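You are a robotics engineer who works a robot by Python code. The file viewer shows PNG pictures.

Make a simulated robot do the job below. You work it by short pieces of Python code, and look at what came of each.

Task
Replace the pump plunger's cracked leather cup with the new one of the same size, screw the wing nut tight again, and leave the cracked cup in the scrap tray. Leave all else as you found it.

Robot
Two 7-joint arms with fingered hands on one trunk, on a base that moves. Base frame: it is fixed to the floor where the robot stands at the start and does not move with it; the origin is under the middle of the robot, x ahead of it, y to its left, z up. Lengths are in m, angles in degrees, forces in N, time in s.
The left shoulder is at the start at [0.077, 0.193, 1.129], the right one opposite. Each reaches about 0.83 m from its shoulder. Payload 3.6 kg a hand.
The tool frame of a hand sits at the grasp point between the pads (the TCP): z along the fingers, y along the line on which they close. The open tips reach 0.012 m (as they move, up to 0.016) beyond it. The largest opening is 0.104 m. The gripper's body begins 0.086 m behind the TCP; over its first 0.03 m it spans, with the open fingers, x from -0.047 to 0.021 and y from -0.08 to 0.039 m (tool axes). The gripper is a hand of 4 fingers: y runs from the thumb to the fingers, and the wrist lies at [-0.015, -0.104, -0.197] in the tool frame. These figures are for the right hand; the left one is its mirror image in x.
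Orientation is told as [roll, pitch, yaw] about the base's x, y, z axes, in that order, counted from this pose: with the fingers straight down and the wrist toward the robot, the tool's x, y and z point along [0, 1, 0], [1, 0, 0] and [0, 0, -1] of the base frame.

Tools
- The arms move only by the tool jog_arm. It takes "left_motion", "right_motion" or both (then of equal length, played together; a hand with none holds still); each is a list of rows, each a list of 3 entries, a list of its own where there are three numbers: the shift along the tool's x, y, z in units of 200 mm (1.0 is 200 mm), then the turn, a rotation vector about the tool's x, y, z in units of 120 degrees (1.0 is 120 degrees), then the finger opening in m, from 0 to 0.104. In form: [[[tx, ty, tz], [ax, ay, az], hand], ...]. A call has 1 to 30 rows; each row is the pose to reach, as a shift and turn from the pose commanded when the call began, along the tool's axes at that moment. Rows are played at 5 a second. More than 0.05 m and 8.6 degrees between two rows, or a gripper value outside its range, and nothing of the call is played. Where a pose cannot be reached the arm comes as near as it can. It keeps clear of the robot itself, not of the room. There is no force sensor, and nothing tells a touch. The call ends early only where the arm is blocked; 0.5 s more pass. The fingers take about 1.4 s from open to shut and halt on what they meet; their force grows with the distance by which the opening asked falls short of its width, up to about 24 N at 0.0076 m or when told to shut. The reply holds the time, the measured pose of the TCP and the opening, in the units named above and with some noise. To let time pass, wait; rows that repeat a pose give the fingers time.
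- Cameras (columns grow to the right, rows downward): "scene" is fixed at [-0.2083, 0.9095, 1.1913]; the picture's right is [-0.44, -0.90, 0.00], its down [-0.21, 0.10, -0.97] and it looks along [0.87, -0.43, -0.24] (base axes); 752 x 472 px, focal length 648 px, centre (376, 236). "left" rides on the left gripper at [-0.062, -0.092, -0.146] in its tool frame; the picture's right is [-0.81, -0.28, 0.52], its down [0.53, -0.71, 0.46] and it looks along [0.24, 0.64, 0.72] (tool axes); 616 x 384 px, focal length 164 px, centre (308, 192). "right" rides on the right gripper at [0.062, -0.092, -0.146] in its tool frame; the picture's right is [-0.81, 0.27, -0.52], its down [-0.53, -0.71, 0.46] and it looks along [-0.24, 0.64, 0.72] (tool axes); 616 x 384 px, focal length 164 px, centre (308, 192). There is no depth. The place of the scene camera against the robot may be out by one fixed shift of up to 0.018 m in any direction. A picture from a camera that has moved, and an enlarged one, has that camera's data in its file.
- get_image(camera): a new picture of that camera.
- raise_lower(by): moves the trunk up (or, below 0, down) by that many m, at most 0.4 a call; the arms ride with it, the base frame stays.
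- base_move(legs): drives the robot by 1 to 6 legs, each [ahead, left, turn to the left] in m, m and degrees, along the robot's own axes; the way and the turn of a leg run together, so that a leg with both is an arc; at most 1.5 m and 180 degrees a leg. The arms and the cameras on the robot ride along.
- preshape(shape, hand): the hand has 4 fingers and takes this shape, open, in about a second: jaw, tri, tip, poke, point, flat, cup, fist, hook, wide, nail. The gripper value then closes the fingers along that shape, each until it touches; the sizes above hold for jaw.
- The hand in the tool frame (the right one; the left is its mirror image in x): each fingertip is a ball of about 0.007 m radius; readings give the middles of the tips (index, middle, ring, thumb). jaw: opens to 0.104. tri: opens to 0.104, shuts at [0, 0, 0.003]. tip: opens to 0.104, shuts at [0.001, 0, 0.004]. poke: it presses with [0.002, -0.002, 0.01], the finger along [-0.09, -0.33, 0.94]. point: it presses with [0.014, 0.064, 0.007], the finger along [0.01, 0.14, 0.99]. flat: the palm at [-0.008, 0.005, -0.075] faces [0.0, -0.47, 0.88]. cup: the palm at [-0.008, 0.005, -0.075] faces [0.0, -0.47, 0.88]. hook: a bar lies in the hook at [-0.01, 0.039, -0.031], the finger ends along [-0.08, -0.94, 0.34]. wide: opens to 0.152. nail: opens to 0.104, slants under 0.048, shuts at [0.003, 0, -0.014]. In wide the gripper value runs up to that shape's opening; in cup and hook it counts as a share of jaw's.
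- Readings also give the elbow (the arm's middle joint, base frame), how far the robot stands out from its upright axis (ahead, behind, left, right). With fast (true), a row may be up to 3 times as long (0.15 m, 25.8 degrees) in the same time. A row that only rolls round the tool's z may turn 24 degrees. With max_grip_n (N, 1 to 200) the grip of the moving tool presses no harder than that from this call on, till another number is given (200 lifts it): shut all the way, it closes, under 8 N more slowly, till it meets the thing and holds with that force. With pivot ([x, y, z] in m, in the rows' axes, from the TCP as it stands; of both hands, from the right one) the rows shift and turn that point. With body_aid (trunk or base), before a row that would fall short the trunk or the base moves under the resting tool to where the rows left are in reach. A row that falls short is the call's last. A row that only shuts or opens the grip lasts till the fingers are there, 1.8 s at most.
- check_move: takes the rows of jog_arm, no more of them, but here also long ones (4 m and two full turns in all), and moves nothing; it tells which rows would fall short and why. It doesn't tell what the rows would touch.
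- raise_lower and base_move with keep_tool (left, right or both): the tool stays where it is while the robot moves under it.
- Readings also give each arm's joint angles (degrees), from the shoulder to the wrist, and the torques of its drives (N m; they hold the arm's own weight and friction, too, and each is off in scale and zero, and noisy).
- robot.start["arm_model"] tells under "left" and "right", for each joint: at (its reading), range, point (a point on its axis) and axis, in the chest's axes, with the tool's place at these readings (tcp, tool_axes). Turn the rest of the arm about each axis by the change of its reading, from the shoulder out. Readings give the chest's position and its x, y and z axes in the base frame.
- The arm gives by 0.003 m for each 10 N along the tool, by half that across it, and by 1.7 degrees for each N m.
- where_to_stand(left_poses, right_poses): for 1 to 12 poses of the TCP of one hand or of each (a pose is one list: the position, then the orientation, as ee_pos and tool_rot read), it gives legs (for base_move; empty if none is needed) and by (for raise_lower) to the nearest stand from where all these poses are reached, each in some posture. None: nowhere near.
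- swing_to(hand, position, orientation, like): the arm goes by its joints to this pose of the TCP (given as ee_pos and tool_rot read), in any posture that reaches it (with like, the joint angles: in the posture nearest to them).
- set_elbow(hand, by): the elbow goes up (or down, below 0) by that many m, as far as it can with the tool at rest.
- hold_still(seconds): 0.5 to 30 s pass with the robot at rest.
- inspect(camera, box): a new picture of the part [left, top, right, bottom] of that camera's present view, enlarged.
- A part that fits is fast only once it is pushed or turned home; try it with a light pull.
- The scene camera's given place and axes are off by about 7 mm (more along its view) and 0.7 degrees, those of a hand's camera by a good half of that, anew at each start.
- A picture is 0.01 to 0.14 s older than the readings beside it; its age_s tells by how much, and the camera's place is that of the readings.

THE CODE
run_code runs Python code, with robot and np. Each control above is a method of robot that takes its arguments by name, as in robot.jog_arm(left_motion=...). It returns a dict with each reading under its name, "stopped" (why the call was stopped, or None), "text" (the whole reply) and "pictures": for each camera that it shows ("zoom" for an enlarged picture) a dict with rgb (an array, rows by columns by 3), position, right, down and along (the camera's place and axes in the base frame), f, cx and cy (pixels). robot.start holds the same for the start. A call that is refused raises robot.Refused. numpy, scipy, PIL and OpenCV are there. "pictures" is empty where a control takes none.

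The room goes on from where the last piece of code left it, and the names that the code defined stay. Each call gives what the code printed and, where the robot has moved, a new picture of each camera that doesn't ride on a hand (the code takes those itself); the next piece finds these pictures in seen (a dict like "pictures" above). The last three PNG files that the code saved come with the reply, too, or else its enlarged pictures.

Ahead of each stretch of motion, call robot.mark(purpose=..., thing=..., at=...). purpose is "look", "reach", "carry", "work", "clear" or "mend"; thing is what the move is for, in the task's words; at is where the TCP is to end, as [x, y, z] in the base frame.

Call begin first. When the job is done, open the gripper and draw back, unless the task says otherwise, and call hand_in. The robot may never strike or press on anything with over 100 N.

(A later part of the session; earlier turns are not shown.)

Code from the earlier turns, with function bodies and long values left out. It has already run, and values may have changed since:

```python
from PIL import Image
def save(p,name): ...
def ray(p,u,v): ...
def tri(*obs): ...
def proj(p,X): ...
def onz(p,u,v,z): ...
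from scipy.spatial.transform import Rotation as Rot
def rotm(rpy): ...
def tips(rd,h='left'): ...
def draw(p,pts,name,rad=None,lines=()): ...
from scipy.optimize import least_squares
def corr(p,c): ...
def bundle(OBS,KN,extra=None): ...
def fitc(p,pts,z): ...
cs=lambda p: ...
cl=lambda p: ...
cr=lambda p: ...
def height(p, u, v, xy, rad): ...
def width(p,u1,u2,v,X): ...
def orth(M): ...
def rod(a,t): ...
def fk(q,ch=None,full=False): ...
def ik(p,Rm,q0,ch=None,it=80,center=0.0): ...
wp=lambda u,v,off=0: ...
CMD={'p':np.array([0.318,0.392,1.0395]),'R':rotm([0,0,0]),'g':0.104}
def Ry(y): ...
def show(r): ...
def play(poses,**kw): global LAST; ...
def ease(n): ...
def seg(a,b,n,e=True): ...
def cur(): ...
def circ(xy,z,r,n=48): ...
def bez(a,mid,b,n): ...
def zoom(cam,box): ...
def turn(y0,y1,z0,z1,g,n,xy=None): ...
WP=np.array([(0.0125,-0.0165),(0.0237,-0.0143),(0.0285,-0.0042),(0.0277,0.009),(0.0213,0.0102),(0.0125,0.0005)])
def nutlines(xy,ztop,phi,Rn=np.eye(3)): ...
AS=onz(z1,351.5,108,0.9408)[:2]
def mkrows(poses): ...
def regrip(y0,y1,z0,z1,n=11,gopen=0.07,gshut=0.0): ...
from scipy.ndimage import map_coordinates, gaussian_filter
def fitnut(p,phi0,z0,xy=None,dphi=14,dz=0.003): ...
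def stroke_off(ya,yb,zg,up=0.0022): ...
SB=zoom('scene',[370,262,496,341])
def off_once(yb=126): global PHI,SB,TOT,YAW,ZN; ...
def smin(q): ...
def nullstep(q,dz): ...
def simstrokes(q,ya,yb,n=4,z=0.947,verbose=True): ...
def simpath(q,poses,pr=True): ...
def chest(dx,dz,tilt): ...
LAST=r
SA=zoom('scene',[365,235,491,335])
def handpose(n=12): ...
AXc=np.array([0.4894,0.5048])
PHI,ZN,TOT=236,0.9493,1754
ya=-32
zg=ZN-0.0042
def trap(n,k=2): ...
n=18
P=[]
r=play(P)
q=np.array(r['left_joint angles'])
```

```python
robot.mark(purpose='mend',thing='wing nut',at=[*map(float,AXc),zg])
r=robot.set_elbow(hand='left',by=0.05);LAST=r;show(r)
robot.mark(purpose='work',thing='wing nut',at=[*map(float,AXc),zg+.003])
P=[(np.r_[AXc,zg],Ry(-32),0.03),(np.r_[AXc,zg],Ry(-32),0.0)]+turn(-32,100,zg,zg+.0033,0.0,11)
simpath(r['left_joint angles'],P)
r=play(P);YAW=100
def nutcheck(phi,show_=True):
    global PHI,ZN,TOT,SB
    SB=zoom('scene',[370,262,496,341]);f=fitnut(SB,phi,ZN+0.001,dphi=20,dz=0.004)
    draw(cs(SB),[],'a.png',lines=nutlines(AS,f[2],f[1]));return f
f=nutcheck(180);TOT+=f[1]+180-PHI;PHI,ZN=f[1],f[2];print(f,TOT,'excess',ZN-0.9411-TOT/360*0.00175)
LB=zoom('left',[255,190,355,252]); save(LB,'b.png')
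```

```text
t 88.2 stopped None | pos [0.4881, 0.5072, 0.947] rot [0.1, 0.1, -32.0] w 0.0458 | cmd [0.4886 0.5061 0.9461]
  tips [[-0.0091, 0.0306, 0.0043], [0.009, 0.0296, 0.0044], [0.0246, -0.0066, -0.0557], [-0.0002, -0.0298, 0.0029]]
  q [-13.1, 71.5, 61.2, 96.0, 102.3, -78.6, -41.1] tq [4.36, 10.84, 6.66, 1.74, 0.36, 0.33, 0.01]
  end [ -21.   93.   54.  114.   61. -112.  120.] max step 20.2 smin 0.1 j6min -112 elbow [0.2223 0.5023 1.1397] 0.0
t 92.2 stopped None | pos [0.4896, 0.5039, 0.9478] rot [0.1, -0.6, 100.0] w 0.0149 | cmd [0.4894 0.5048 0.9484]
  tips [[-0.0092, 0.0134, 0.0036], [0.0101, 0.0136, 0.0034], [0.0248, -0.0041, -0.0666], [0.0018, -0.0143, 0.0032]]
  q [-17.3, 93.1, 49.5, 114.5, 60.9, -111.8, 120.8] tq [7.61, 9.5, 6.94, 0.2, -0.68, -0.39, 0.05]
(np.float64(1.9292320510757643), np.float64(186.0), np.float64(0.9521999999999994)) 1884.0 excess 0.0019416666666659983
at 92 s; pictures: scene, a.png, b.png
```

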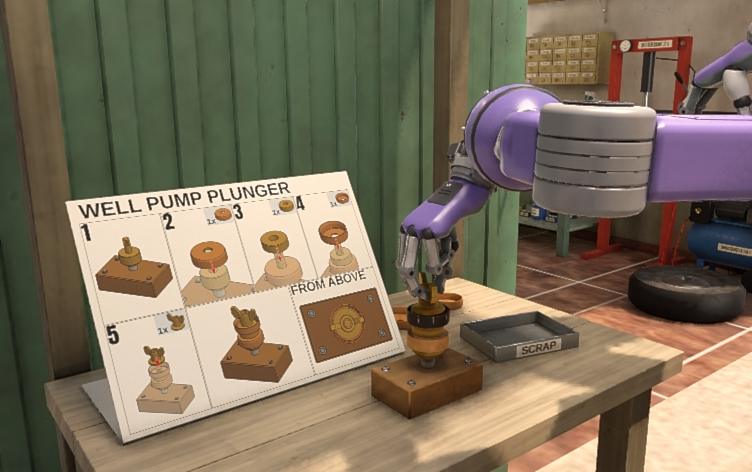

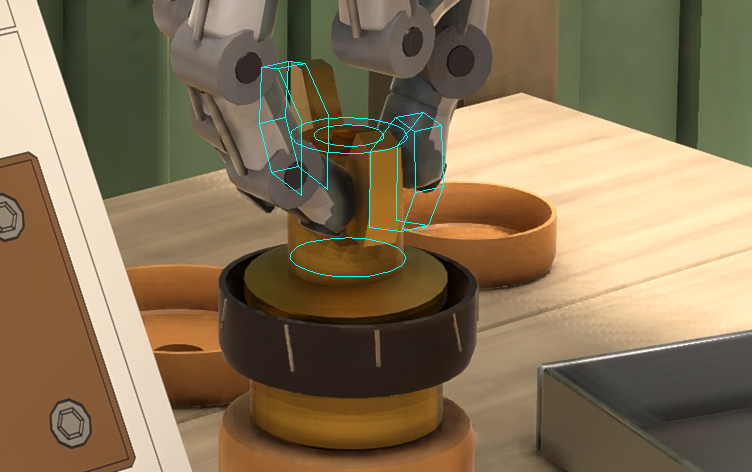

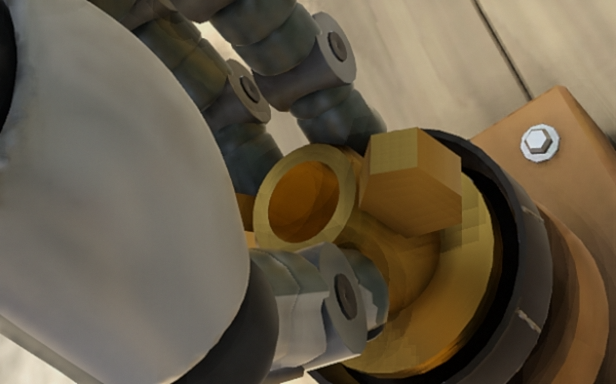

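```python
def edgescore(G,q,Pm,Dm):
    u=proj(q,Pm);t=proj(q,Pm+Dm*.01)-u;w=np.linalg.norm(t,axis=1);t/=w[:,None]
    g=np.sqrt(sum((map_coordinates(gx,[u[:,1]-.5,u[:,0]-.5],order=1)*-t[:,1]+map_coordinates(gy,[u[:,1]-.5,u[:,0]-.5],order=1)*t[:,0])**2 for gx,gy in G))
    return (np.sqrt(g)*w).sum()/w.sum()
def grads(p,s=1.2):
    im=np.asarray(p['rgb']).astype(float);return [(gaussian_filter(im[...,c],s,order=(0,1)),gaussian_filter(im[...,c],s,order=(1,0))) for c in range(3)]
def fitflange(p,z0,dz=0.003,rad=0.022,free=True):
    G=grads(p);q=cs(p);best=[]
    a=np.radians(np.linspace(40,260,60));Pm=np.c_[np.cos(a),np.sin(a),0*a]*rad;Dm=np.c_[-np.sin(a),np.cos(a),0*a]*rad
    for dx in (np.arange(-.0015,.0016,.0001) if free else [0]):
        for z in np.arange(z0-dz,z0+dz,.0001):
            best.append((edgescore(G,q,Pm+np.r_[AS,z]+dx*q['right'],Dm),round(dx,4),round(z,4)))
    return max(best)
for rad in (.0215,.0218,.022,.0222): print(rad,fitflange(SA,0.9493-.0277,rad=rad),fitflange(SB,0.9505-.0277,rad=rad))
f=fitnut(SB,168,0.9505,dphi=12,dz=.0015);print(f)
draw(cs(SB),[],'a.png',lines=nutlines(AS,f[2],f[1])+[circ(AS,f[2]-.0277,.022)])
```

```text
0.0215 (np.float64(1.8244304909665485), np.float64(0.0015), np.float64(0.9242)) (np.float64(1.9801336585408202), np.float64(0.0004), np.float64(0.9198))
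0.0218 (np.float64(1.7874561975174046), np.float64(0.0015), np.float64(0.9186)) (np.float64(2.076916218811267), np.float64(0.0001), np.float64(0.9198))
0.022 (np.float64(1.8688299387293061), np.float64(0.0011), np.float64(0.9186)) (np.float64(2.4411093601917537), np.float64(-0.0004), np.float64(0.9198))
0.0222 (np.float64(2.0011305547784577), np.float64(0.0011), np.float64(0.9186)) (np.float64(2.708179150443923), np.float64(-0.0004), np.float64(0.9198))
(np.float64(1.903526638836211), np.float64(165.0), np.float64(0.9490000000000001))
at 92 s; pictures: a.png
```

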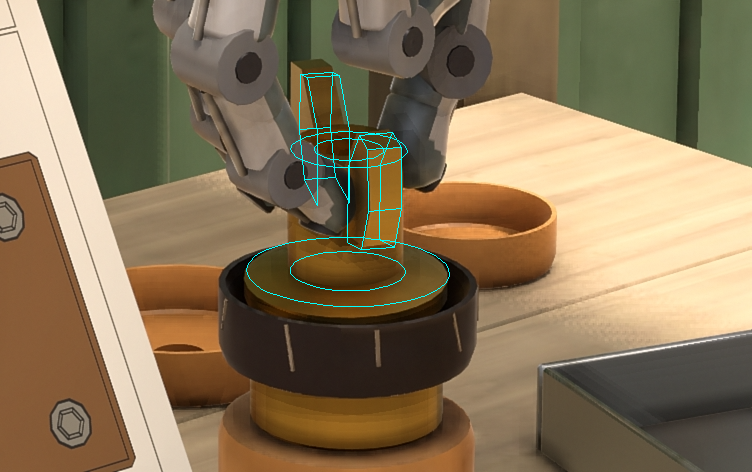

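```python
def nutlines(xy,ztop,phi,Rn=np.eye(3)):
    L=[];c=np.r_[xy,ztop]
    for a in (phi,phi+180):
        d=np.array([np.cos(np.radians(a)),np.sin(np.radians(a)),0]);n=np.array([-d[1],d[0],0])
        F=[np.array([d*r_+np.array([0,0,z_])+s*n*0.0036 for r_,z_ in list(WP)+[WP[0]]]) for s in (1,-1)]
        L+=F+[np.array([F[0][i],F[1][i]]) for i in (1,2,3,4)]
    L+=[circ([0,0],0,.0125),circ([0,0],0,.0075),circ([0,0],-.0282,.0125),circ([0,0],-.0282,.0222)]
    return [c+l@Rn.T for l in L]
def big(p,box,name,lines=(),k=2):
    q=dict(p);im=Image.fromarray(np.asarray(p['rgb']).astype(np.uint8)).crop(box);im=im.resize((im.width*k,im.height*k),Image.BICUBIC)
    q['rgb']=np.asarray(im);q['f']=p['f']*k;q['cx']=(p['cx']-box[0])*k;q['cy']=(p['cy']-box[1])*k
    draw(q,[],name,lines=lines);return q
big(cs(SB),(190,40,510,360),'a.png',k=3)
big(cs(SA),(260,180,500,420),'b.png',lines=nutlines(AS,0.9493,236),k=3)
```

```text
at 92 s; pictures: a.png, b.png
```

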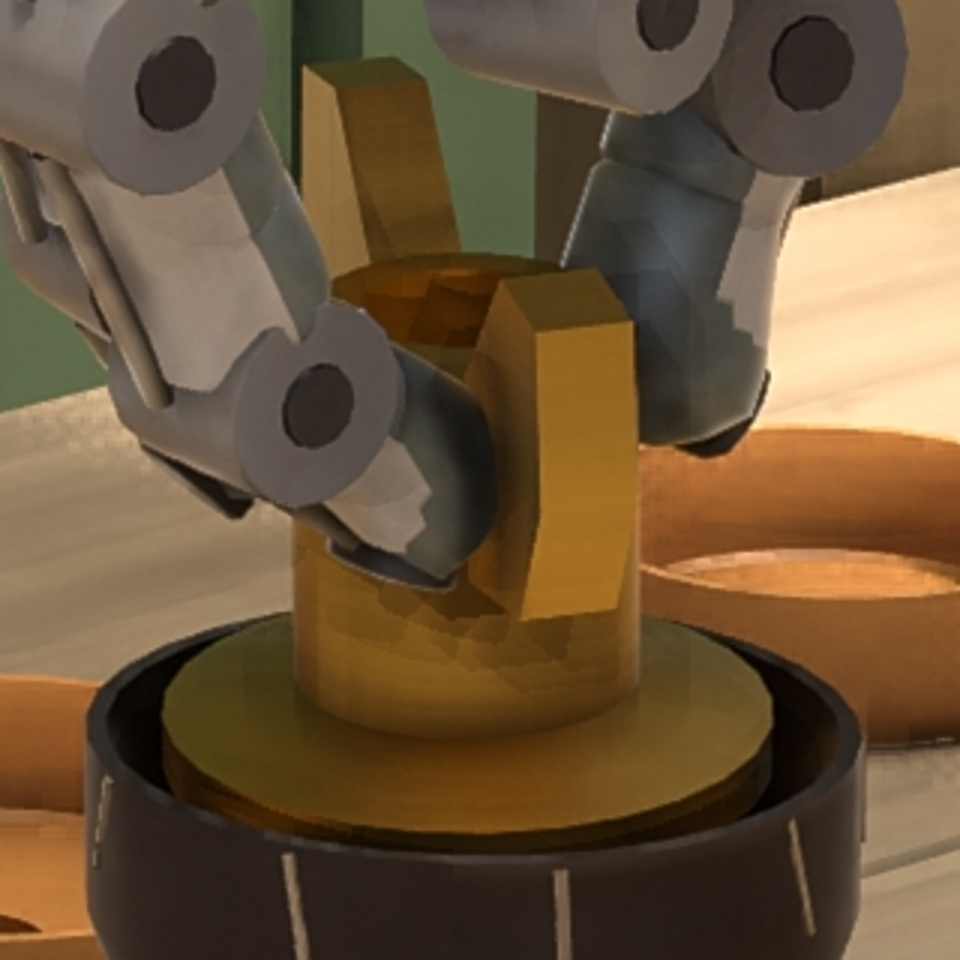

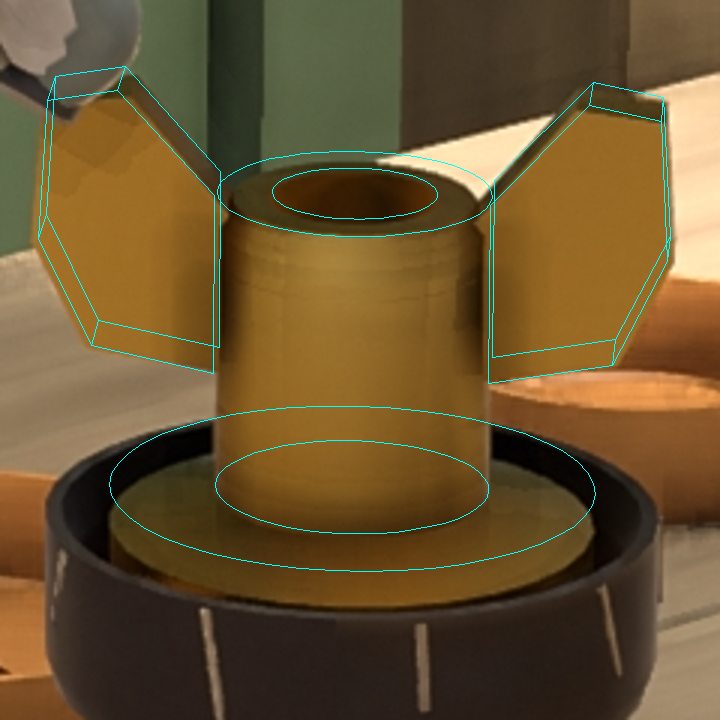

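```python
def nutlines(xy,ztop,phi,Rn=np.eye(3)):
    L=[];c=np.r_[xy,ztop]
    for a in (phi,phi+180):
        d=np.array([np.cos(np.radians(a)),np.sin(np.radians(a)),0]);n=np.array([-d[1],d[0],0])
        F=[np.array([d*r_+np.array([0,0,z_])+s*n*0.0035 for r_,z_ in list(WP)+[WP[0]]]) for s in (1,-1)]
        L+=F+[np.array([F[0][i],F[1][i]]) for i in (1,2,3,4)]
    L+=[circ([0,0],-.0007,.0122),circ([0,0],0,.0075),circ([0,0],-.0282,.0125),circ([0,0],-.0315,.0222)]
    return [c+l@Rn.T for l in L]
qb=big(cs(SB),(190,40,510,360),'a.png',k=3)
def wpnt(i,side,a): 
    d=np.array([np.cos(np.radians(a)),np.sin(np.radians(a)),0]);n=np.array([-d[1],d[0],0]);return d*WP[i,0]+[0,0,WP[i,1]]+side*n*.0035
pts=[(3,1,180,302,66),(3,-1,180,395,56),(4,1,180,337,88),(4,-1,180,424,79),(4,-1,0,499,277),(4,1,0,597,268),(3,-1,0,535,331),(3,1,0,631,321),(2,-1,0,540,508),(2,1,0,637,497),(1,-1,0,520,620),(1,1,0,617,610)]
def res(x):
    Rn=Rot.from_rotvec([x[3],x[4],0]).as_matrix();o=[]
    for i,s,a,u,v in pts: o+=list(proj(qb,x[:3]+Rn@wpnt(i,s,x[5]+a))-[u,v])
    o+=list((x[:2]+Rn[:2,2]*-0.025-AS)/0.0003);return np.array(o)
s=least_squares(res,[*AS,0.95,0,0,168],x_scale=[.001,.001,.001,.01,.01,1]);x=s.x;print(x[:3],np.degrees(x[3:5]),x[5],np.abs(s.fun).max())
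big(cs(SB),(190,40,510,360),'a.png',k=2,lines=nutlines(x[:2],x[2],x[5],Rot.from_rotvec([x[3],x[4],0]).as_matrix()));
```

```text
[0.4888 0.5063 0.951 ] [-2.9743 -1.9862] 166.91494513311844 6.411341290830876
at 92 s; pictures: a.png
```

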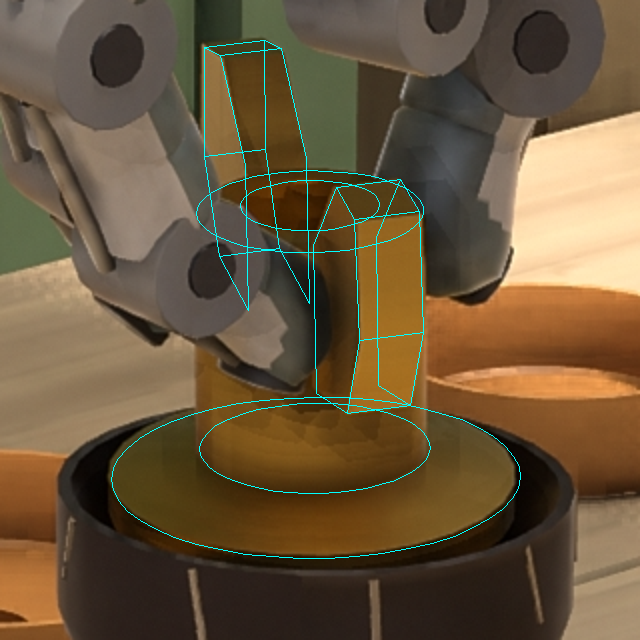

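```python
robot.mark(purpose='work',thing='wing nut',at=[*map(float,AXc),float(CMD['p'][2]+.005)])
r=play(seg(cur(),(CMD['p']+[0,0,.005],Ry(100),0.0),3))
SB=zoom('scene',[370,262,496,341]);save(SB,'a.png')
LB=zoom('left',[255,190,355,252]); save(LB,'b.png')
```

```text
t 93.2 stopped None | pos [0.4884, 0.5046, 0.9505] rot [0.2, -0.4, 99.8] w 0.0161 | cmd [0.4894 0.5048 0.9534]
  tips [[-0.0089, 0.0131, 0.0036], [0.0101, 0.0136, 0.0034], [0.0248, -0.0041, -0.0666], [0.0013, -0.0168, 0.0016]]
  q [-16.8, 93.0, 49.7, 114.3, 61.1, -112.2, 119.9] tq [8.59, 10.03, 7.15, -0.15, -0.71, -0.3, 0.08]
at 93 s; pictures: scene, a.png, b.png
```

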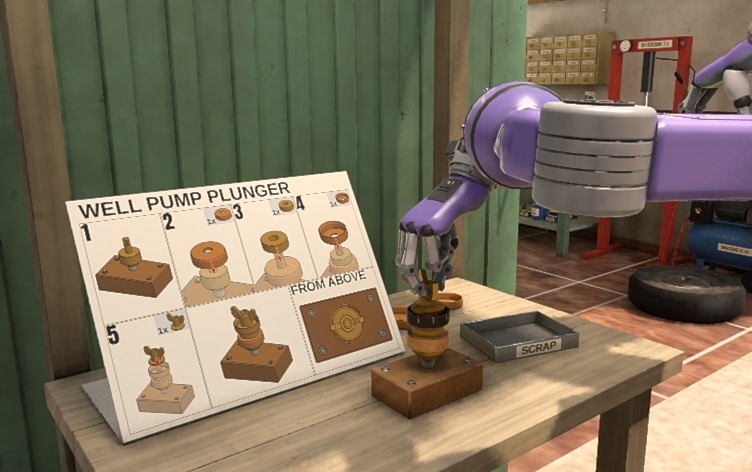

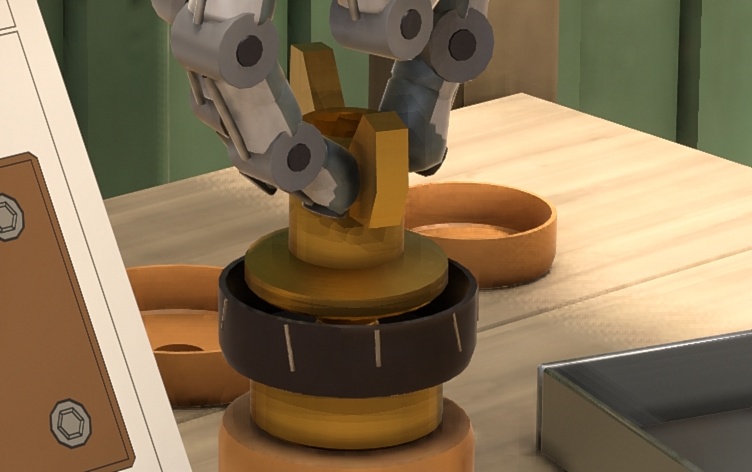

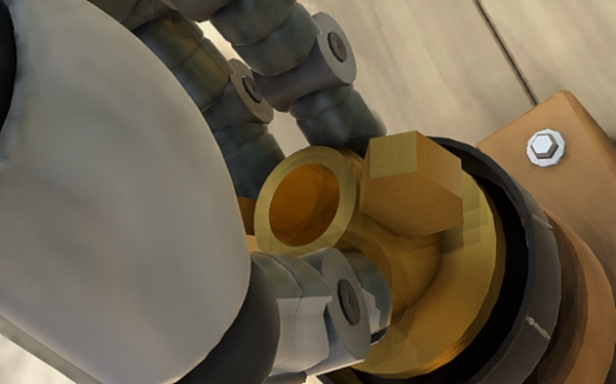

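```python
NP=np.array([0.452,0.368])
def spline(pts,n,k=2):
    # smooth path through (pos,yaw,grip) way points, paced by the larger of shift and turn
    from scipy.interpolate import PchipInterpolator
    A=np.array([[*p,y,g] for p,y,g in pts],float)
    d=np.r_[0,np.cumsum([w for w in np.maximum(np.linalg.norm(np.diff(A[:,:3],axis=0),axis=1)/0.025,np.abs(np.diff(A[:,3]))/7.5)])]
    F=PchipInterpolator(d,A);return [(x[:3],Ry(x[3]),float(x[4])) for x in F(trap(n,k)*d[-1])]
def steps(P):
    Q=[cur()]+P
    print('rows',len(P),'max shift',round(max(np.linalg.norm(a[0]-b[0]) for a,b in zip(Q,Q[1:])),4),'max turn',round(max(np.degrees(Rot.from_matrix(a[1].T@b[1]).magnitude()) for a,b in zip(Q,Q[1:])),1))
P=spline([(CMD['p'],100,0),(np.r_[AXc,0.984],72,0),(np.r_[0.485,0.49,0.988],62,0),(np.r_[0.462,0.405,0.95],42,0),(np.r_[NP,0.88],28,0),(np.r_[NP,0.842],23,0)],19)
steps(P);simpath(r['left_joint angles'],P)
for p in P:print(p[0],end=' ')
robot.mark(purpose='carry',thing='wing nut',at=[*map(float,NP),0.828])
r=play(P)
SC=zoom('scene',[370,262,496,341]);save(SC,'a.png')
SD=zoom('scene',[455,325,581,404]);draw(cs(SD),tips(r),'b.png',.007,[circ(NP,0.798,.0222)])
LB=zoom('left',[245,170,375,270]); draw(cl(LB),[],'c.png',lines=[circ(NP,0.798,.0222)])
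```

```text
rows 19 max shift 0.0226 max turn 6.0
  end [ -3.  48.  31. 144.  34. -84.  44.] max step 7.5 smin 0.078 j6min -112 elbow [0.0903 0.4342 0.9513] 0.0
[0.4894 0.5048 0.9571] [0.4894 0.5048 0.9638] [0.4894 0.5048 0.9712] [0.4894 0.5048 0.9772] [0.4894 0.5048 0.9819] [0.489  0.5033 0.9854] [0.4859 0.4932 0.9878] [0.4823 0.4803 0.9867] [0.4774 0.4625 0.9814] [0.472  0.4424 0.9731] [0.4668 0.423  0.9629] [0.4626 0.4072 0.9519] [0.4593 0.3949 0.9394] [0.456  0.3829 0.9229] [0.4534 0.3732 0.904 ] [0.4521 0.3682 0.8848] [0.452  0.368  0.8659] [0.452  0.368  0.8501] [0.452 0.368 0.842] t 96.3 stopped None | pos [0.4596, 0.397, 0.9398] rot [0.4, 0.1, 38.8] w 0.0 | cmd [0.452 0.368 0.842]
  tips [[-0.0047, 0.0058, 0.0038], [0.0104, 0.0052, 0.0024], [0.0248, -0.0041, -0.0666], [0.0025, 0.0008, -0.0006]]
  q [-18.4, 71.6, 58.1, 143.8, 52.7, -94.2, 71.8] tq [3.56, 7.58, 5.85, 0.47, -0.61, 0.28, -0.01]
at 96 s; pictures: scene, a.png, b.png, c.png
```

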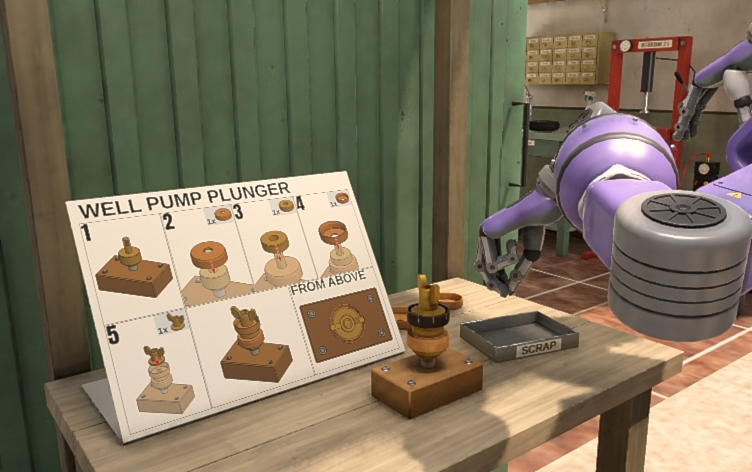

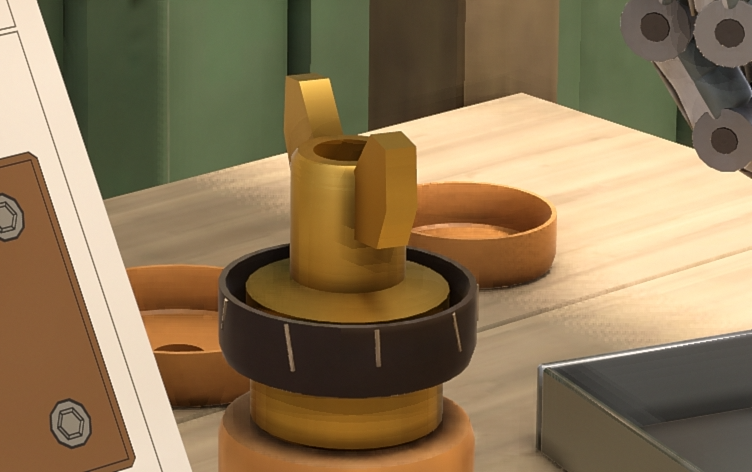

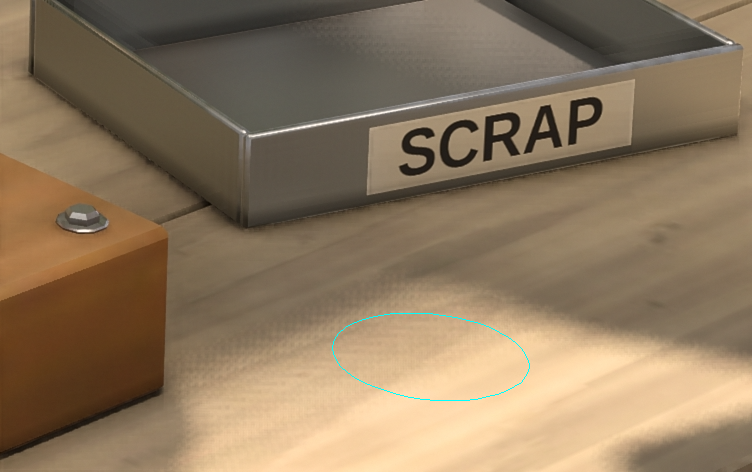

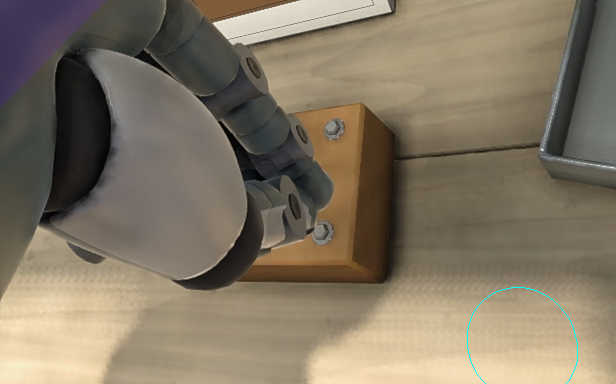

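```python
print(r['text'])
f=fitnut(SC,172,0.9495,dphi=12,dz=.002);print(f);draw(cs(SC),[],'a.png',lines=nutlines(AS,f[2],f[1]))
r0=robot.inspect(camera='scene',box=[215,290,300,400]);save(r0['pictures']['zoom'],'b.png')
r0=robot.inspect(camera='scene',box=[120,335,200,415]);save(r0['pictures']['zoom'],'c.png')
```

```text
time_s: 96.3
left_ee_pos: [0.4596, 0.397, 0.9398]
left_tool_rot: [0.4, 0.1, 38.8]
left_grip_width: 0.0
left_shape: tri
left_fingertips: [[-0.0047, 0.0058, 0.0038], [0.0104, 0.0052, 0.0024], [0.0248, -0.0041, -0.0666], [0.0025, 0.0008, -0.0006]]
left_joint angles: [-18.4, 71.6, 58.1, 143.8, 52.7, -94.2, 71.8]
left_joint torques: [3.56, 7.58, 5.85, 0.47, -0.61, 0.28, -0.01]
left_elbow: [0.1324, 0.4948, 1.0671]
left hand out of reach, approached as far as the arm can: row 14 (row 14: joint 4 at its end (1 is at the shoulder); short by 0.022 m and 4.0 degrees)
right_ee_pos: [0.4546, 0.0372, 1.1202]
right_tool_rot: [0.1, 0.0, -0.2]
right_grip_width: 0.1038
right_shape: jaw
right_fingertips: [[0.0057, 0.0584, 0.003], [-0.0112, 0.0592, 0.0042], [-0.028, 0.0592, 0.0006], [0.0002, -0.0587, 0.0017]]
right_joint angles: [142.1, 12.4, -66.3, 123.7, -92.3, 115.2, -72.4]
right_joint torques: [9.56, 1.39, 6.03, -2.92, -0.46, 0.35, -0.03]
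right_elbow: [0.4615, -0.235, 1.2545]
left joints allow a turn about the tool's z of: [240.0, -90.0]
trunk travel left (down, up): [-0.362, 0.174]
robot x, y, heading: [0.1007, 0.0018, -0.1]
stands out: [0.439, 0.27, 0.568, 0.306]
chest position: [0.1618, -0.0004, 1.1395]
chest axes: [[0.8579, -0.0045, -0.5139], [0.0053, 1.0, 0.0], [0.5139, -0.0027, 0.8579]]
(np.float64(2.8143313499778735), np.float64(172.0), np.float64(0.9489999999999998))
at 96 s; pictures: a.png, b.png, c.png
```

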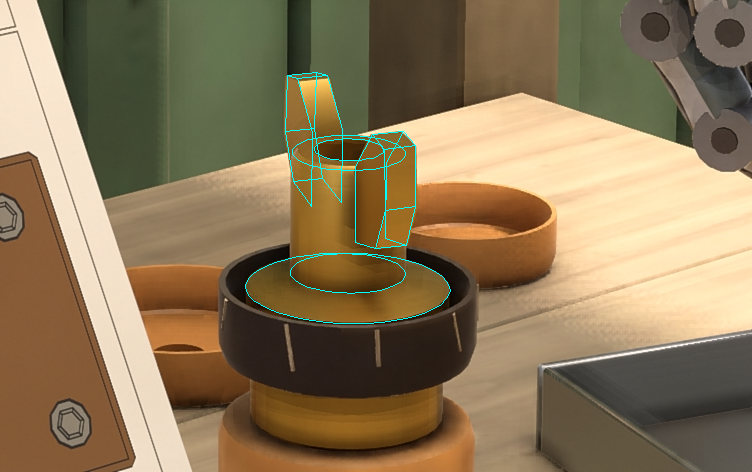

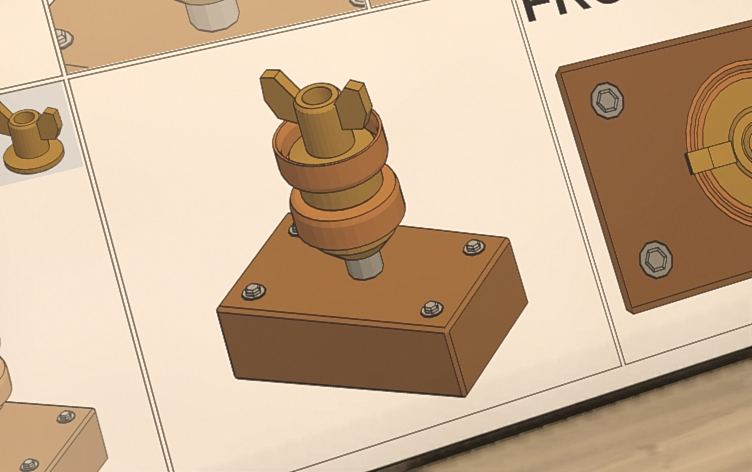

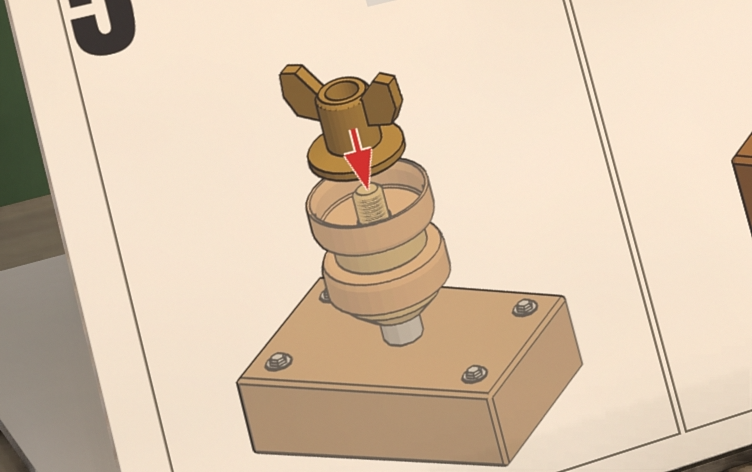

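```python
CMD.update(p=np.array(r['left_ee_pos']),R=rotm(r['left_tool_rot']),g=0.0)
YG=-95
P=spline([(CMD['p'],38.8,0.0),(np.r_[0.470,0.43,0.975],5,0.03),(np.r_[0.485,0.49,0.985],-45,0.046),(np.r_[AXc,0.978],-80,0.046),(np.r_[AXc,0.962],YG,0.046)],20)
steps(P);simpath(r['left_joint angles'],P)
print(robot.check_move(left_motion=mkrows(P))['text'])
P2=[(np.r_[AXc,0.94],Ry(YG),0),(np.r_[AXc,0.975],Ry(YG),0),(np.r_[0.462,0.405,0.95],Ry(-55),0),(np.r_[NP,0.88],Ry(-35),0),(np.r_[NP,0.82],Ry(-30),0)]
print(robot.check_move(left_motion=mkrows(P+P2))['text'])
robot.mark(purpose='mend',thing='wing nut',at=[*map(float,AXc),0.94])
r=play(P);T=tips(r)
SA=zoom('scene',[370,250,496,329]);draw(cs(SA),T,'a.png',.007)
LA=zoom('left',[245,170,375,270]); draw(cl(LA),T,'b.png',.007,lines=nutlines(AS,0.949,172))
```

```text
rows 20 max shift 0.0116 max turn 7.3
  end [ -21.   98.   50.   66.  131. -103. -108.] max step 11.1 smin 0.07 j6min -103 elbow [0.2459 0.4971 1.1564] 0.0
every row is in reach
left fingertips at the last pose, as now bent (base frame): [[0.483, 0.498, 0.958], [0.498, 0.497, 0.96], [0.514, 0.505, 1.027], [0.491, 0.502, 0.962]]
every row is in reach
left fingertips at the last pose, as now bent (base frame): [[0.455, 0.358, 0.816], [0.461, 0.372, 0.818], [0.461, 0.39, 0.885], [0.454, 0.367, 0.82]]
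t 100.6 stopped None | pos [0.4879, 0.5049, 0.9622] rot [0.1, -0.4, -94.9] w 0.0442 | cmd [0.4894 0.5048 0.962 ]
  tips [[-0.0092, 0.0298, 0.004], [0.0091, 0.0299, 0.0038], [0.0249, -0.0064, -0.0545], [0.0013, -0.0297, 0.0033]]
  q [-17.2, 98.3, 45.4, 67.1, 131.6, -102.3, -107.7] tq [7.86, 11.51, 5.94, -0.63, 0.63, -0.35, 0.0]
at 101 s; pictures: scene, a.png, b.png
```

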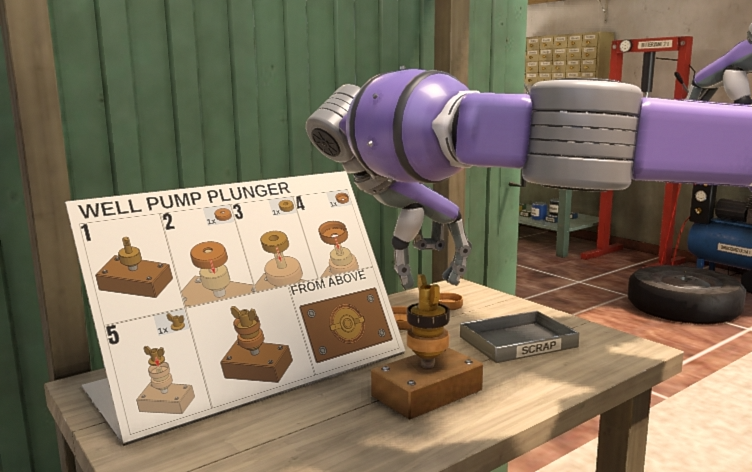

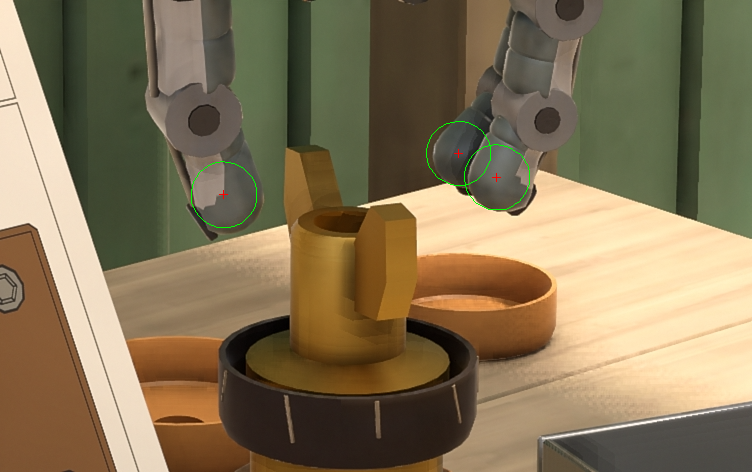

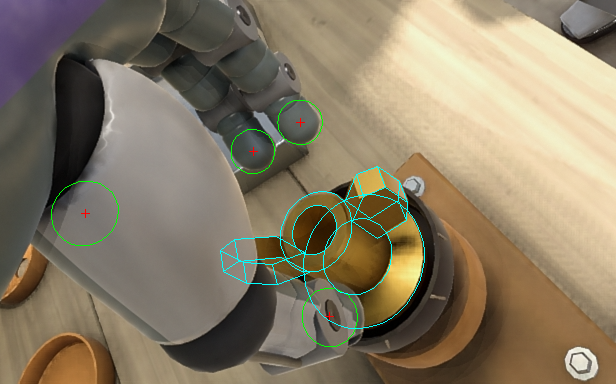

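```python
CMD['p']=np.array([0.4881,0.5049,0.9622]);AXc=np.array([0.4895,0.5049])
robot.mark(purpose='reach',thing='wing nut',at=[*map(float,AXc),0.9405])
g=(np.r_[AXc,0.9405],Ry(YG),0.034)
r=play(seg(cur(),g,4)+[(g[0],g[1],0.0)],max_grip_n=14);T=tips(r)
def fitpose(p,x0,pl=None,prior=0.0005):
    # x: top centre, tilt about x and y (deg), wing angle; edge fit in the scene picture
    from scipy.optimize import minimize
    q=cs(p);x=np.array(x0,float);sc=np.array([.001,.001,.001,1,1,3])
    for sg in (2.5,1.2):
        G=grads(p,sg)
        def cost(y):
            x_=y*sc;Rn=Rot.from_rotvec(np.radians([x_[3],x_[4],0])).as_matrix();Ls=nutlines(x_[:2],x_[2],x_[5],Rn)
            A=np.concatenate([l[:-1] for l in Ls[:12]]);B=np.concatenate([l[1:] for l in Ls[:12]]);s=np.linspace(.1,.9,7)[:,None,None]
            Pm=(A+s*(B-A)).reshape(-1,3);Dm=np.tile(B-A,(7,1));fl=Ls[-1]
            dep=(x_[:3]-0.03*Rn[:,2]-np.array(x0[:3]))[:2]@q['along'][:2]
            return -edgescore(G,q,Pm,Dm)-0.7*edgescore(G,q,fl[:-1],np.diff(fl,axis=0))+0.01*(dep/prior)**2
        s=minimize(cost,x/sc,method='Powell',options=dict(xtol=.02,ftol=1e-4));x=s.x*sc
    return x,-s.fun
def nl(x): return nutlines(x[:2],x[2],x[5],Rot.from_rotvec(np.radians([x[3],x[4],0])).as_matrix())
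SB=zoom('scene',[370,250,496,329]);x,sc=fitpose(SB,[*AS,0.949,0,0,172]);print(x,sc);draw(cs(SB),[],'a.png',lines=nl(x))
LB=zoom('left',[255,190,355,252]); draw(cl(LB),[],'b.png',lines=nl(x))
```

```text
t 103.0 stopped None | pos [0.4893, 0.5026, 0.9402] rot [0.1, -0.4, -94.9] w 0.0137 | cmd [0.4895 0.5049 0.9405]
  tips [[-0.0096, 0.012, 0.0054], [0.0082, 0.0127, 0.0036], [0.0248, -0.0065, -0.0576], [0.0, -0.0188, 0.0032]]
  q [-20.2, 98.6, 43.8, 67.0, 132.9, -98.9, -110.1] tq [8.31, 10.19, 5.99, -1.22, 0.42, -0.05, -0.1]
[  0.4898   0.5047   0.9491   0.093   -0.1464 172.4947] 6.004191199695858
at 103 s; pictures: scene, a.png, b.png
```

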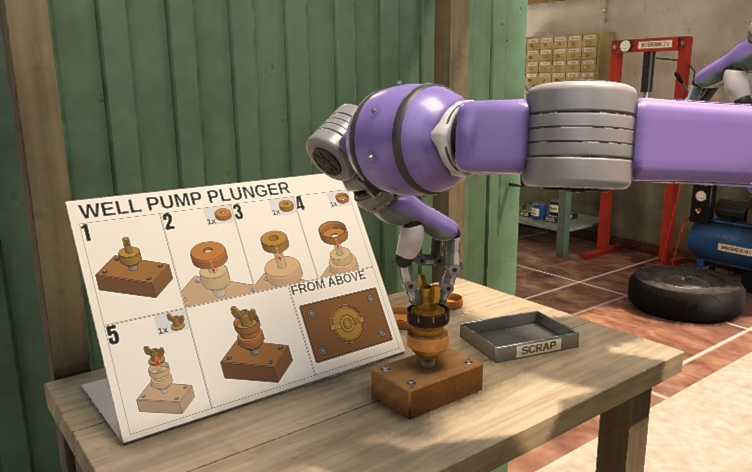

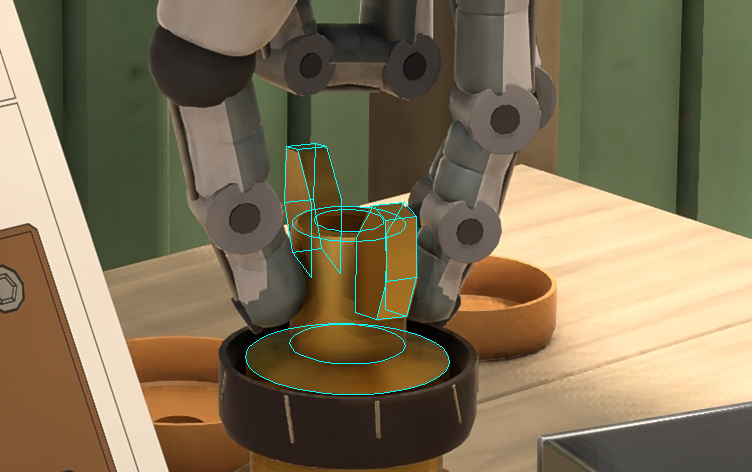

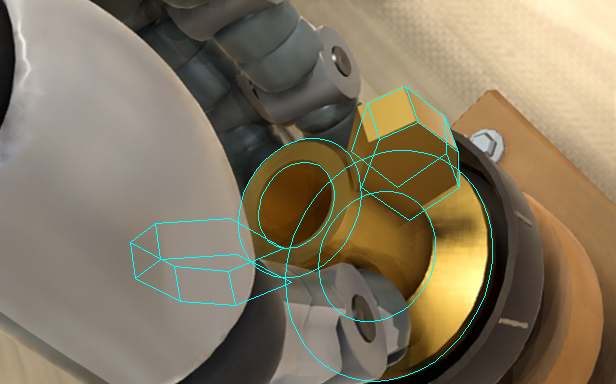

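```python
robot.mark(purpose='carry',thing='wing nut',at=[*map(float,AXc),0.98])
r=play(seg(cur(),(CMD['p']+[0,0,.005],Ry(YG+2),0.0),3))
SB=zoom('scene',[370,250,496,329]);x,sc=fitpose(SB,[*AS,r['left_ee_pos'][2]+.0089,0,0,174]);print(x,sc);draw(cs(SB),[],'a.png',lines=nl(x))
LB=zoom('left',[255,190,355,252]); draw(cl(LB),[],'b.png',lines=nl(x))
```

```text
t 104.1 stopped None | pos [0.4888, 0.5034, 0.9431] rot [-0.1, -0.2, -93.0] w 0.0134 | cmd [0.4895 0.5049 0.9455]
  tips [[-0.0096, 0.012, 0.0054], [0.0091, 0.012, 0.0031], [0.0244, -0.0055, -0.0642], [0.0, -0.0188, 0.0032]]
  q [-18.9, 97.9, 44.1, 67.5, 132.2, -98.9, -107.8] tq [8.23, 11.27, 6.61, -0.91, 0.72, -0.34, -0.04]
[  0.49     0.5053   0.9533   0.4475  -0.1578 172.3516] 5.160271786359301
at 104 s; pictures: scene, a.png, b.png
```

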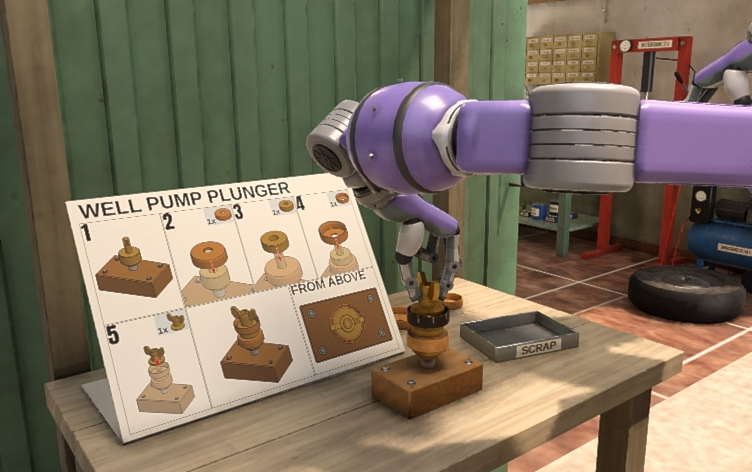

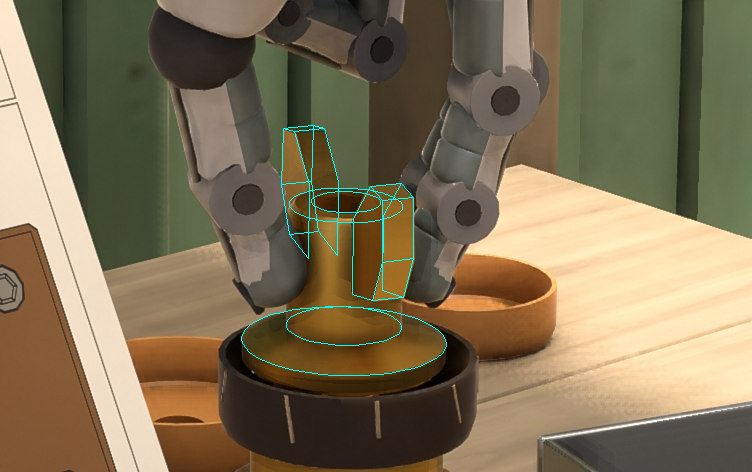

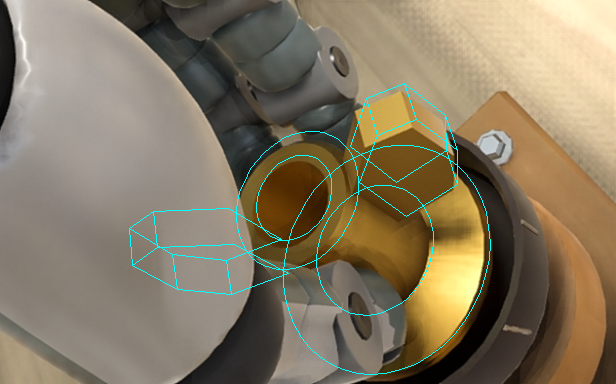

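```python
r=play(seg(cur(),(np.r_[AXc+[0,-.0008],0.956],Ry(YG+5),0.0),4))
SB=zoom('scene',[370,250,496,329]);x,sc=fitpose(SB,[*AS,r['left_ee_pos'][2]+.0095,0,0,175]);print(x,sc);draw(cs(SB),[],'a.png',lines=nl(x))
LB=zoom('left',[255,190,355,252]); draw(cl(LB),[],'b.png')
```

```text
t 105.2 stopped None | pos [0.4893, 0.5042, 0.9558] rot [0.0, -0.1, -89.8] w 0.0134 | cmd [0.4895 0.5041 0.956 ]
  tips [[-0.0096, 0.012, 0.0054], [0.0091, 0.012, 0.0031], [0.0244, -0.0055, -0.0642], [0.0, -0.0188, 0.0032]]
  q [-16.4, 96.7, 45.0, 68.3, 131.1, -99.4, -103.4] tq [9.05, 11.26, 6.73, 0.05, 0.66, -0.2, 0.09]
[  0.4904   0.5056   0.9655   0.8014   0.0324 175.068 ] 4.852365099012759
at 105 s; pictures: scene, a.png, b.png
```

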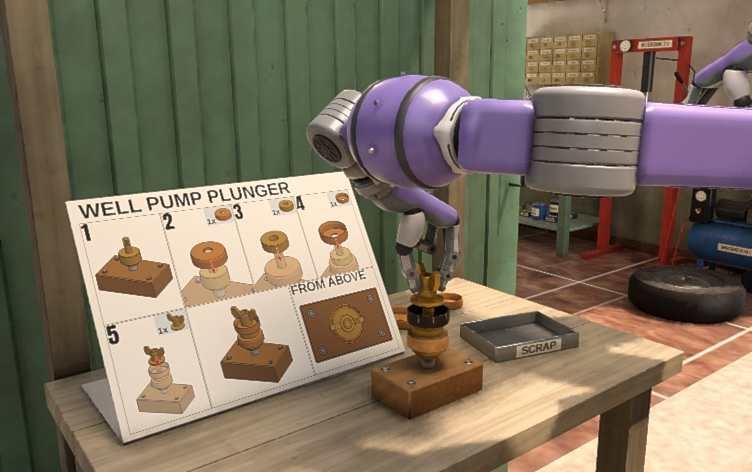

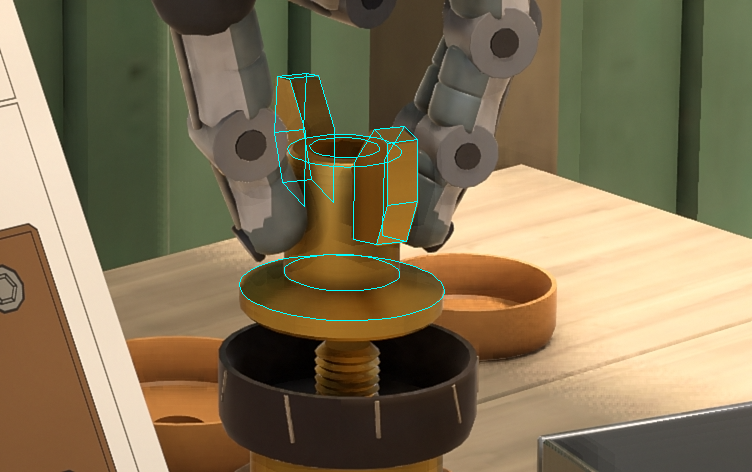

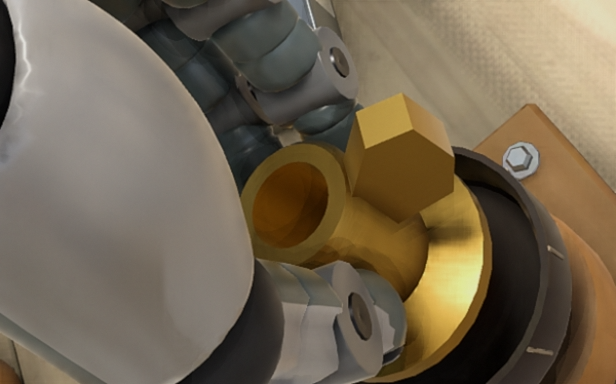

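```python
P=spline([(CMD['p'],YG+5,0),(np.r_[0.488,0.498,0.972],-84,0),(np.r_[0.466,0.42,0.955],-60,0),(np.r_[NP,0.88],-36,0),(np.r_[NP,0.833],-30,0)],14)
steps(P);simpath(r['left_joint angles'],P)
ck=robot.check_move(left_motion=mkrows(P+[(np.r_[NP,0.82],Ry(-30),0)]))['text'];print(ck)
assert ck.startswith('every')
robot.mark(purpose='carry',thing='wing nut',at=[*map(float,NP),0.824])
r=play(P)
SC=zoom('scene',[370,262,496,341]);save(SC,'a.png')
SD=zoom('scene',[465,325,591,404]);x,sc=fitpose(SD,[*(np.array(r['left_ee_pos'])+[0.001,0.001,.0097]),0,0,235]);print(x,sc)
draw(cs(SD),tips(r),'b.png',.007,[circ(NP,0.798,.0222)]+nl(x))
LB=zoom('left',[245,170,375,270]); draw(cl(LB),[],'c.png',lines=[circ(NP,0.798,.0222)])
```

```text
rows 14 max shift 0.0233 max turn 5.8
  end [-16.  56.  44. 127.  80. -62. -21.] max step 10.4 smin 0.069 j6min -100 elbow [0.082  0.4637 1.0071] 0.0
every row is in reach
left fingertips at the last pose, as now bent (base frame): [[0.459, 0.352, 0.815], [0.468, 0.367, 0.816], [0.461, 0.39, 0.885], [0.437, 0.375, 0.817]]
t 108.4 stopped None | pos [0.4553, 0.3643, 0.8309] rot [0.1, -0.3, -29.8] w 0.0134 | cmd [0.452 0.368 0.833]
  tips [[-0.0086, 0.0106, 0.0046], [0.0091, 0.012, 0.0031], [0.0251, -0.0048, -0.0658], [0.0, -0.0188, 0.0032]]
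  q [-20.1, 59.2, 45.1, 126.8, 80.8, -57.8, -19.7] tq [1.54, 8.05, 6.62, 3.17, 0.18, 0.6, 0.08]
[  0.4561   0.3646   0.8388   0.5284   0.6909 234.6587] 4.234583033926154
at 108 s; pictures: scene, a.png, b.png, c.png
```

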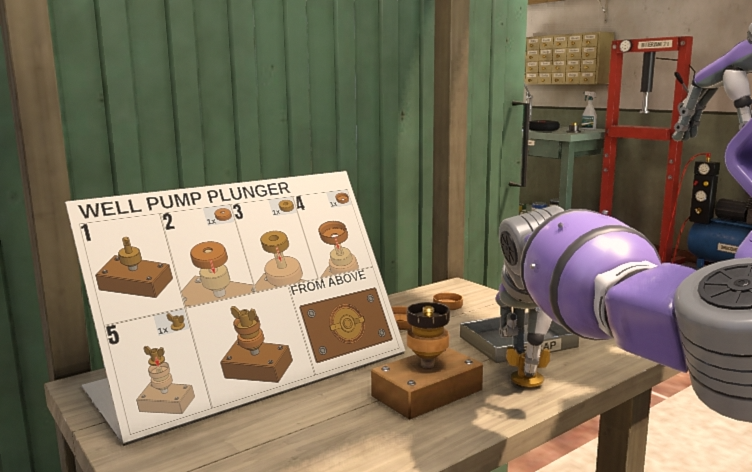

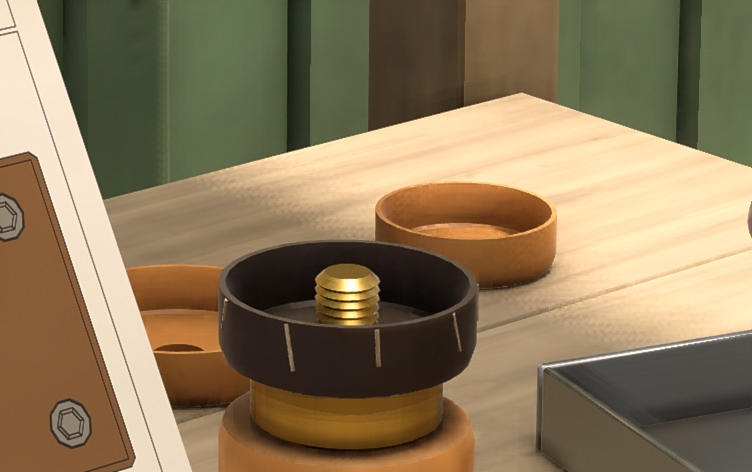

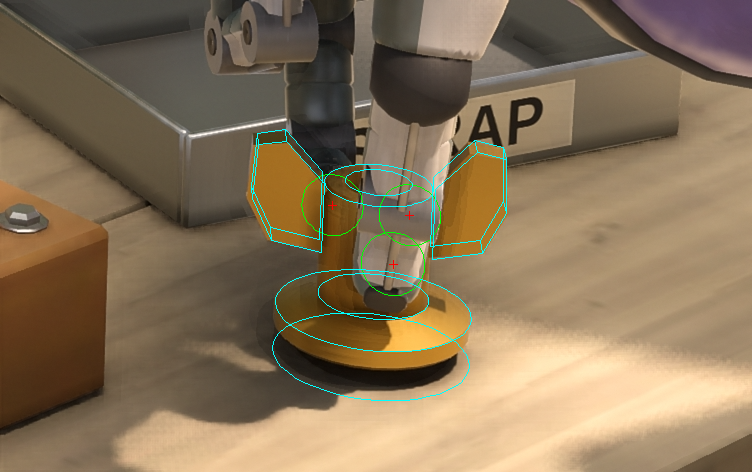

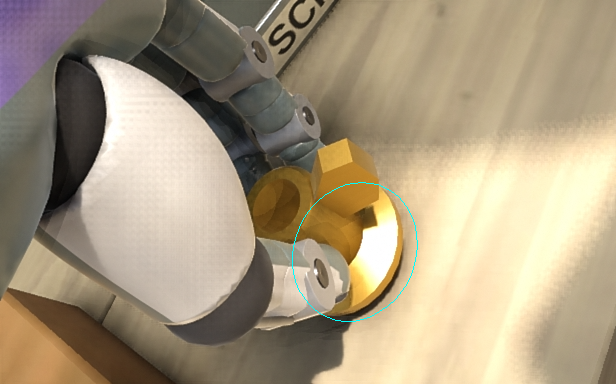

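```python
robot.mark(purpose='carry',thing='wing nut',at=[*map(float,NP),0.826])
g=(CMD['p']+[0,0,-.0065],CMD['R'],0.0)
r=play(seg(cur(),g,3));NP_meas=np.array(r['left_ee_pos'])
SD=zoom('scene',[465,325,591,404]);x,sc=fitpose(SD,[*(NP_meas+[0.001,0.001,.009]),0,0,235]);print(x,sc);save(SD,'b.png')
```

```text
t 109.2 stopped None | pos [0.4531, 0.3645, 0.8268] rot [0.0, -0.3, -30.0] w 0.0134 | cmd [0.452  0.368  0.8265]
  tips [[-0.0093, 0.0111, 0.0049], [0.0091, 0.012, 0.0031], [0.0251, -0.0048, -0.0658], [0.0, -0.0188, 0.0032]]
  q [-20.1, 59.0, 44.2, 126.6, 80.3, -57.1, -20.1] tq [2.28, 8.24, 6.08, 2.32, 0.09, 0.65, -0.04]
[  0.454    0.3651   0.8347   0.3994   0.0173 234.241 ] 4.495475984641308
at 109 s; pictures: scene, b.png
```

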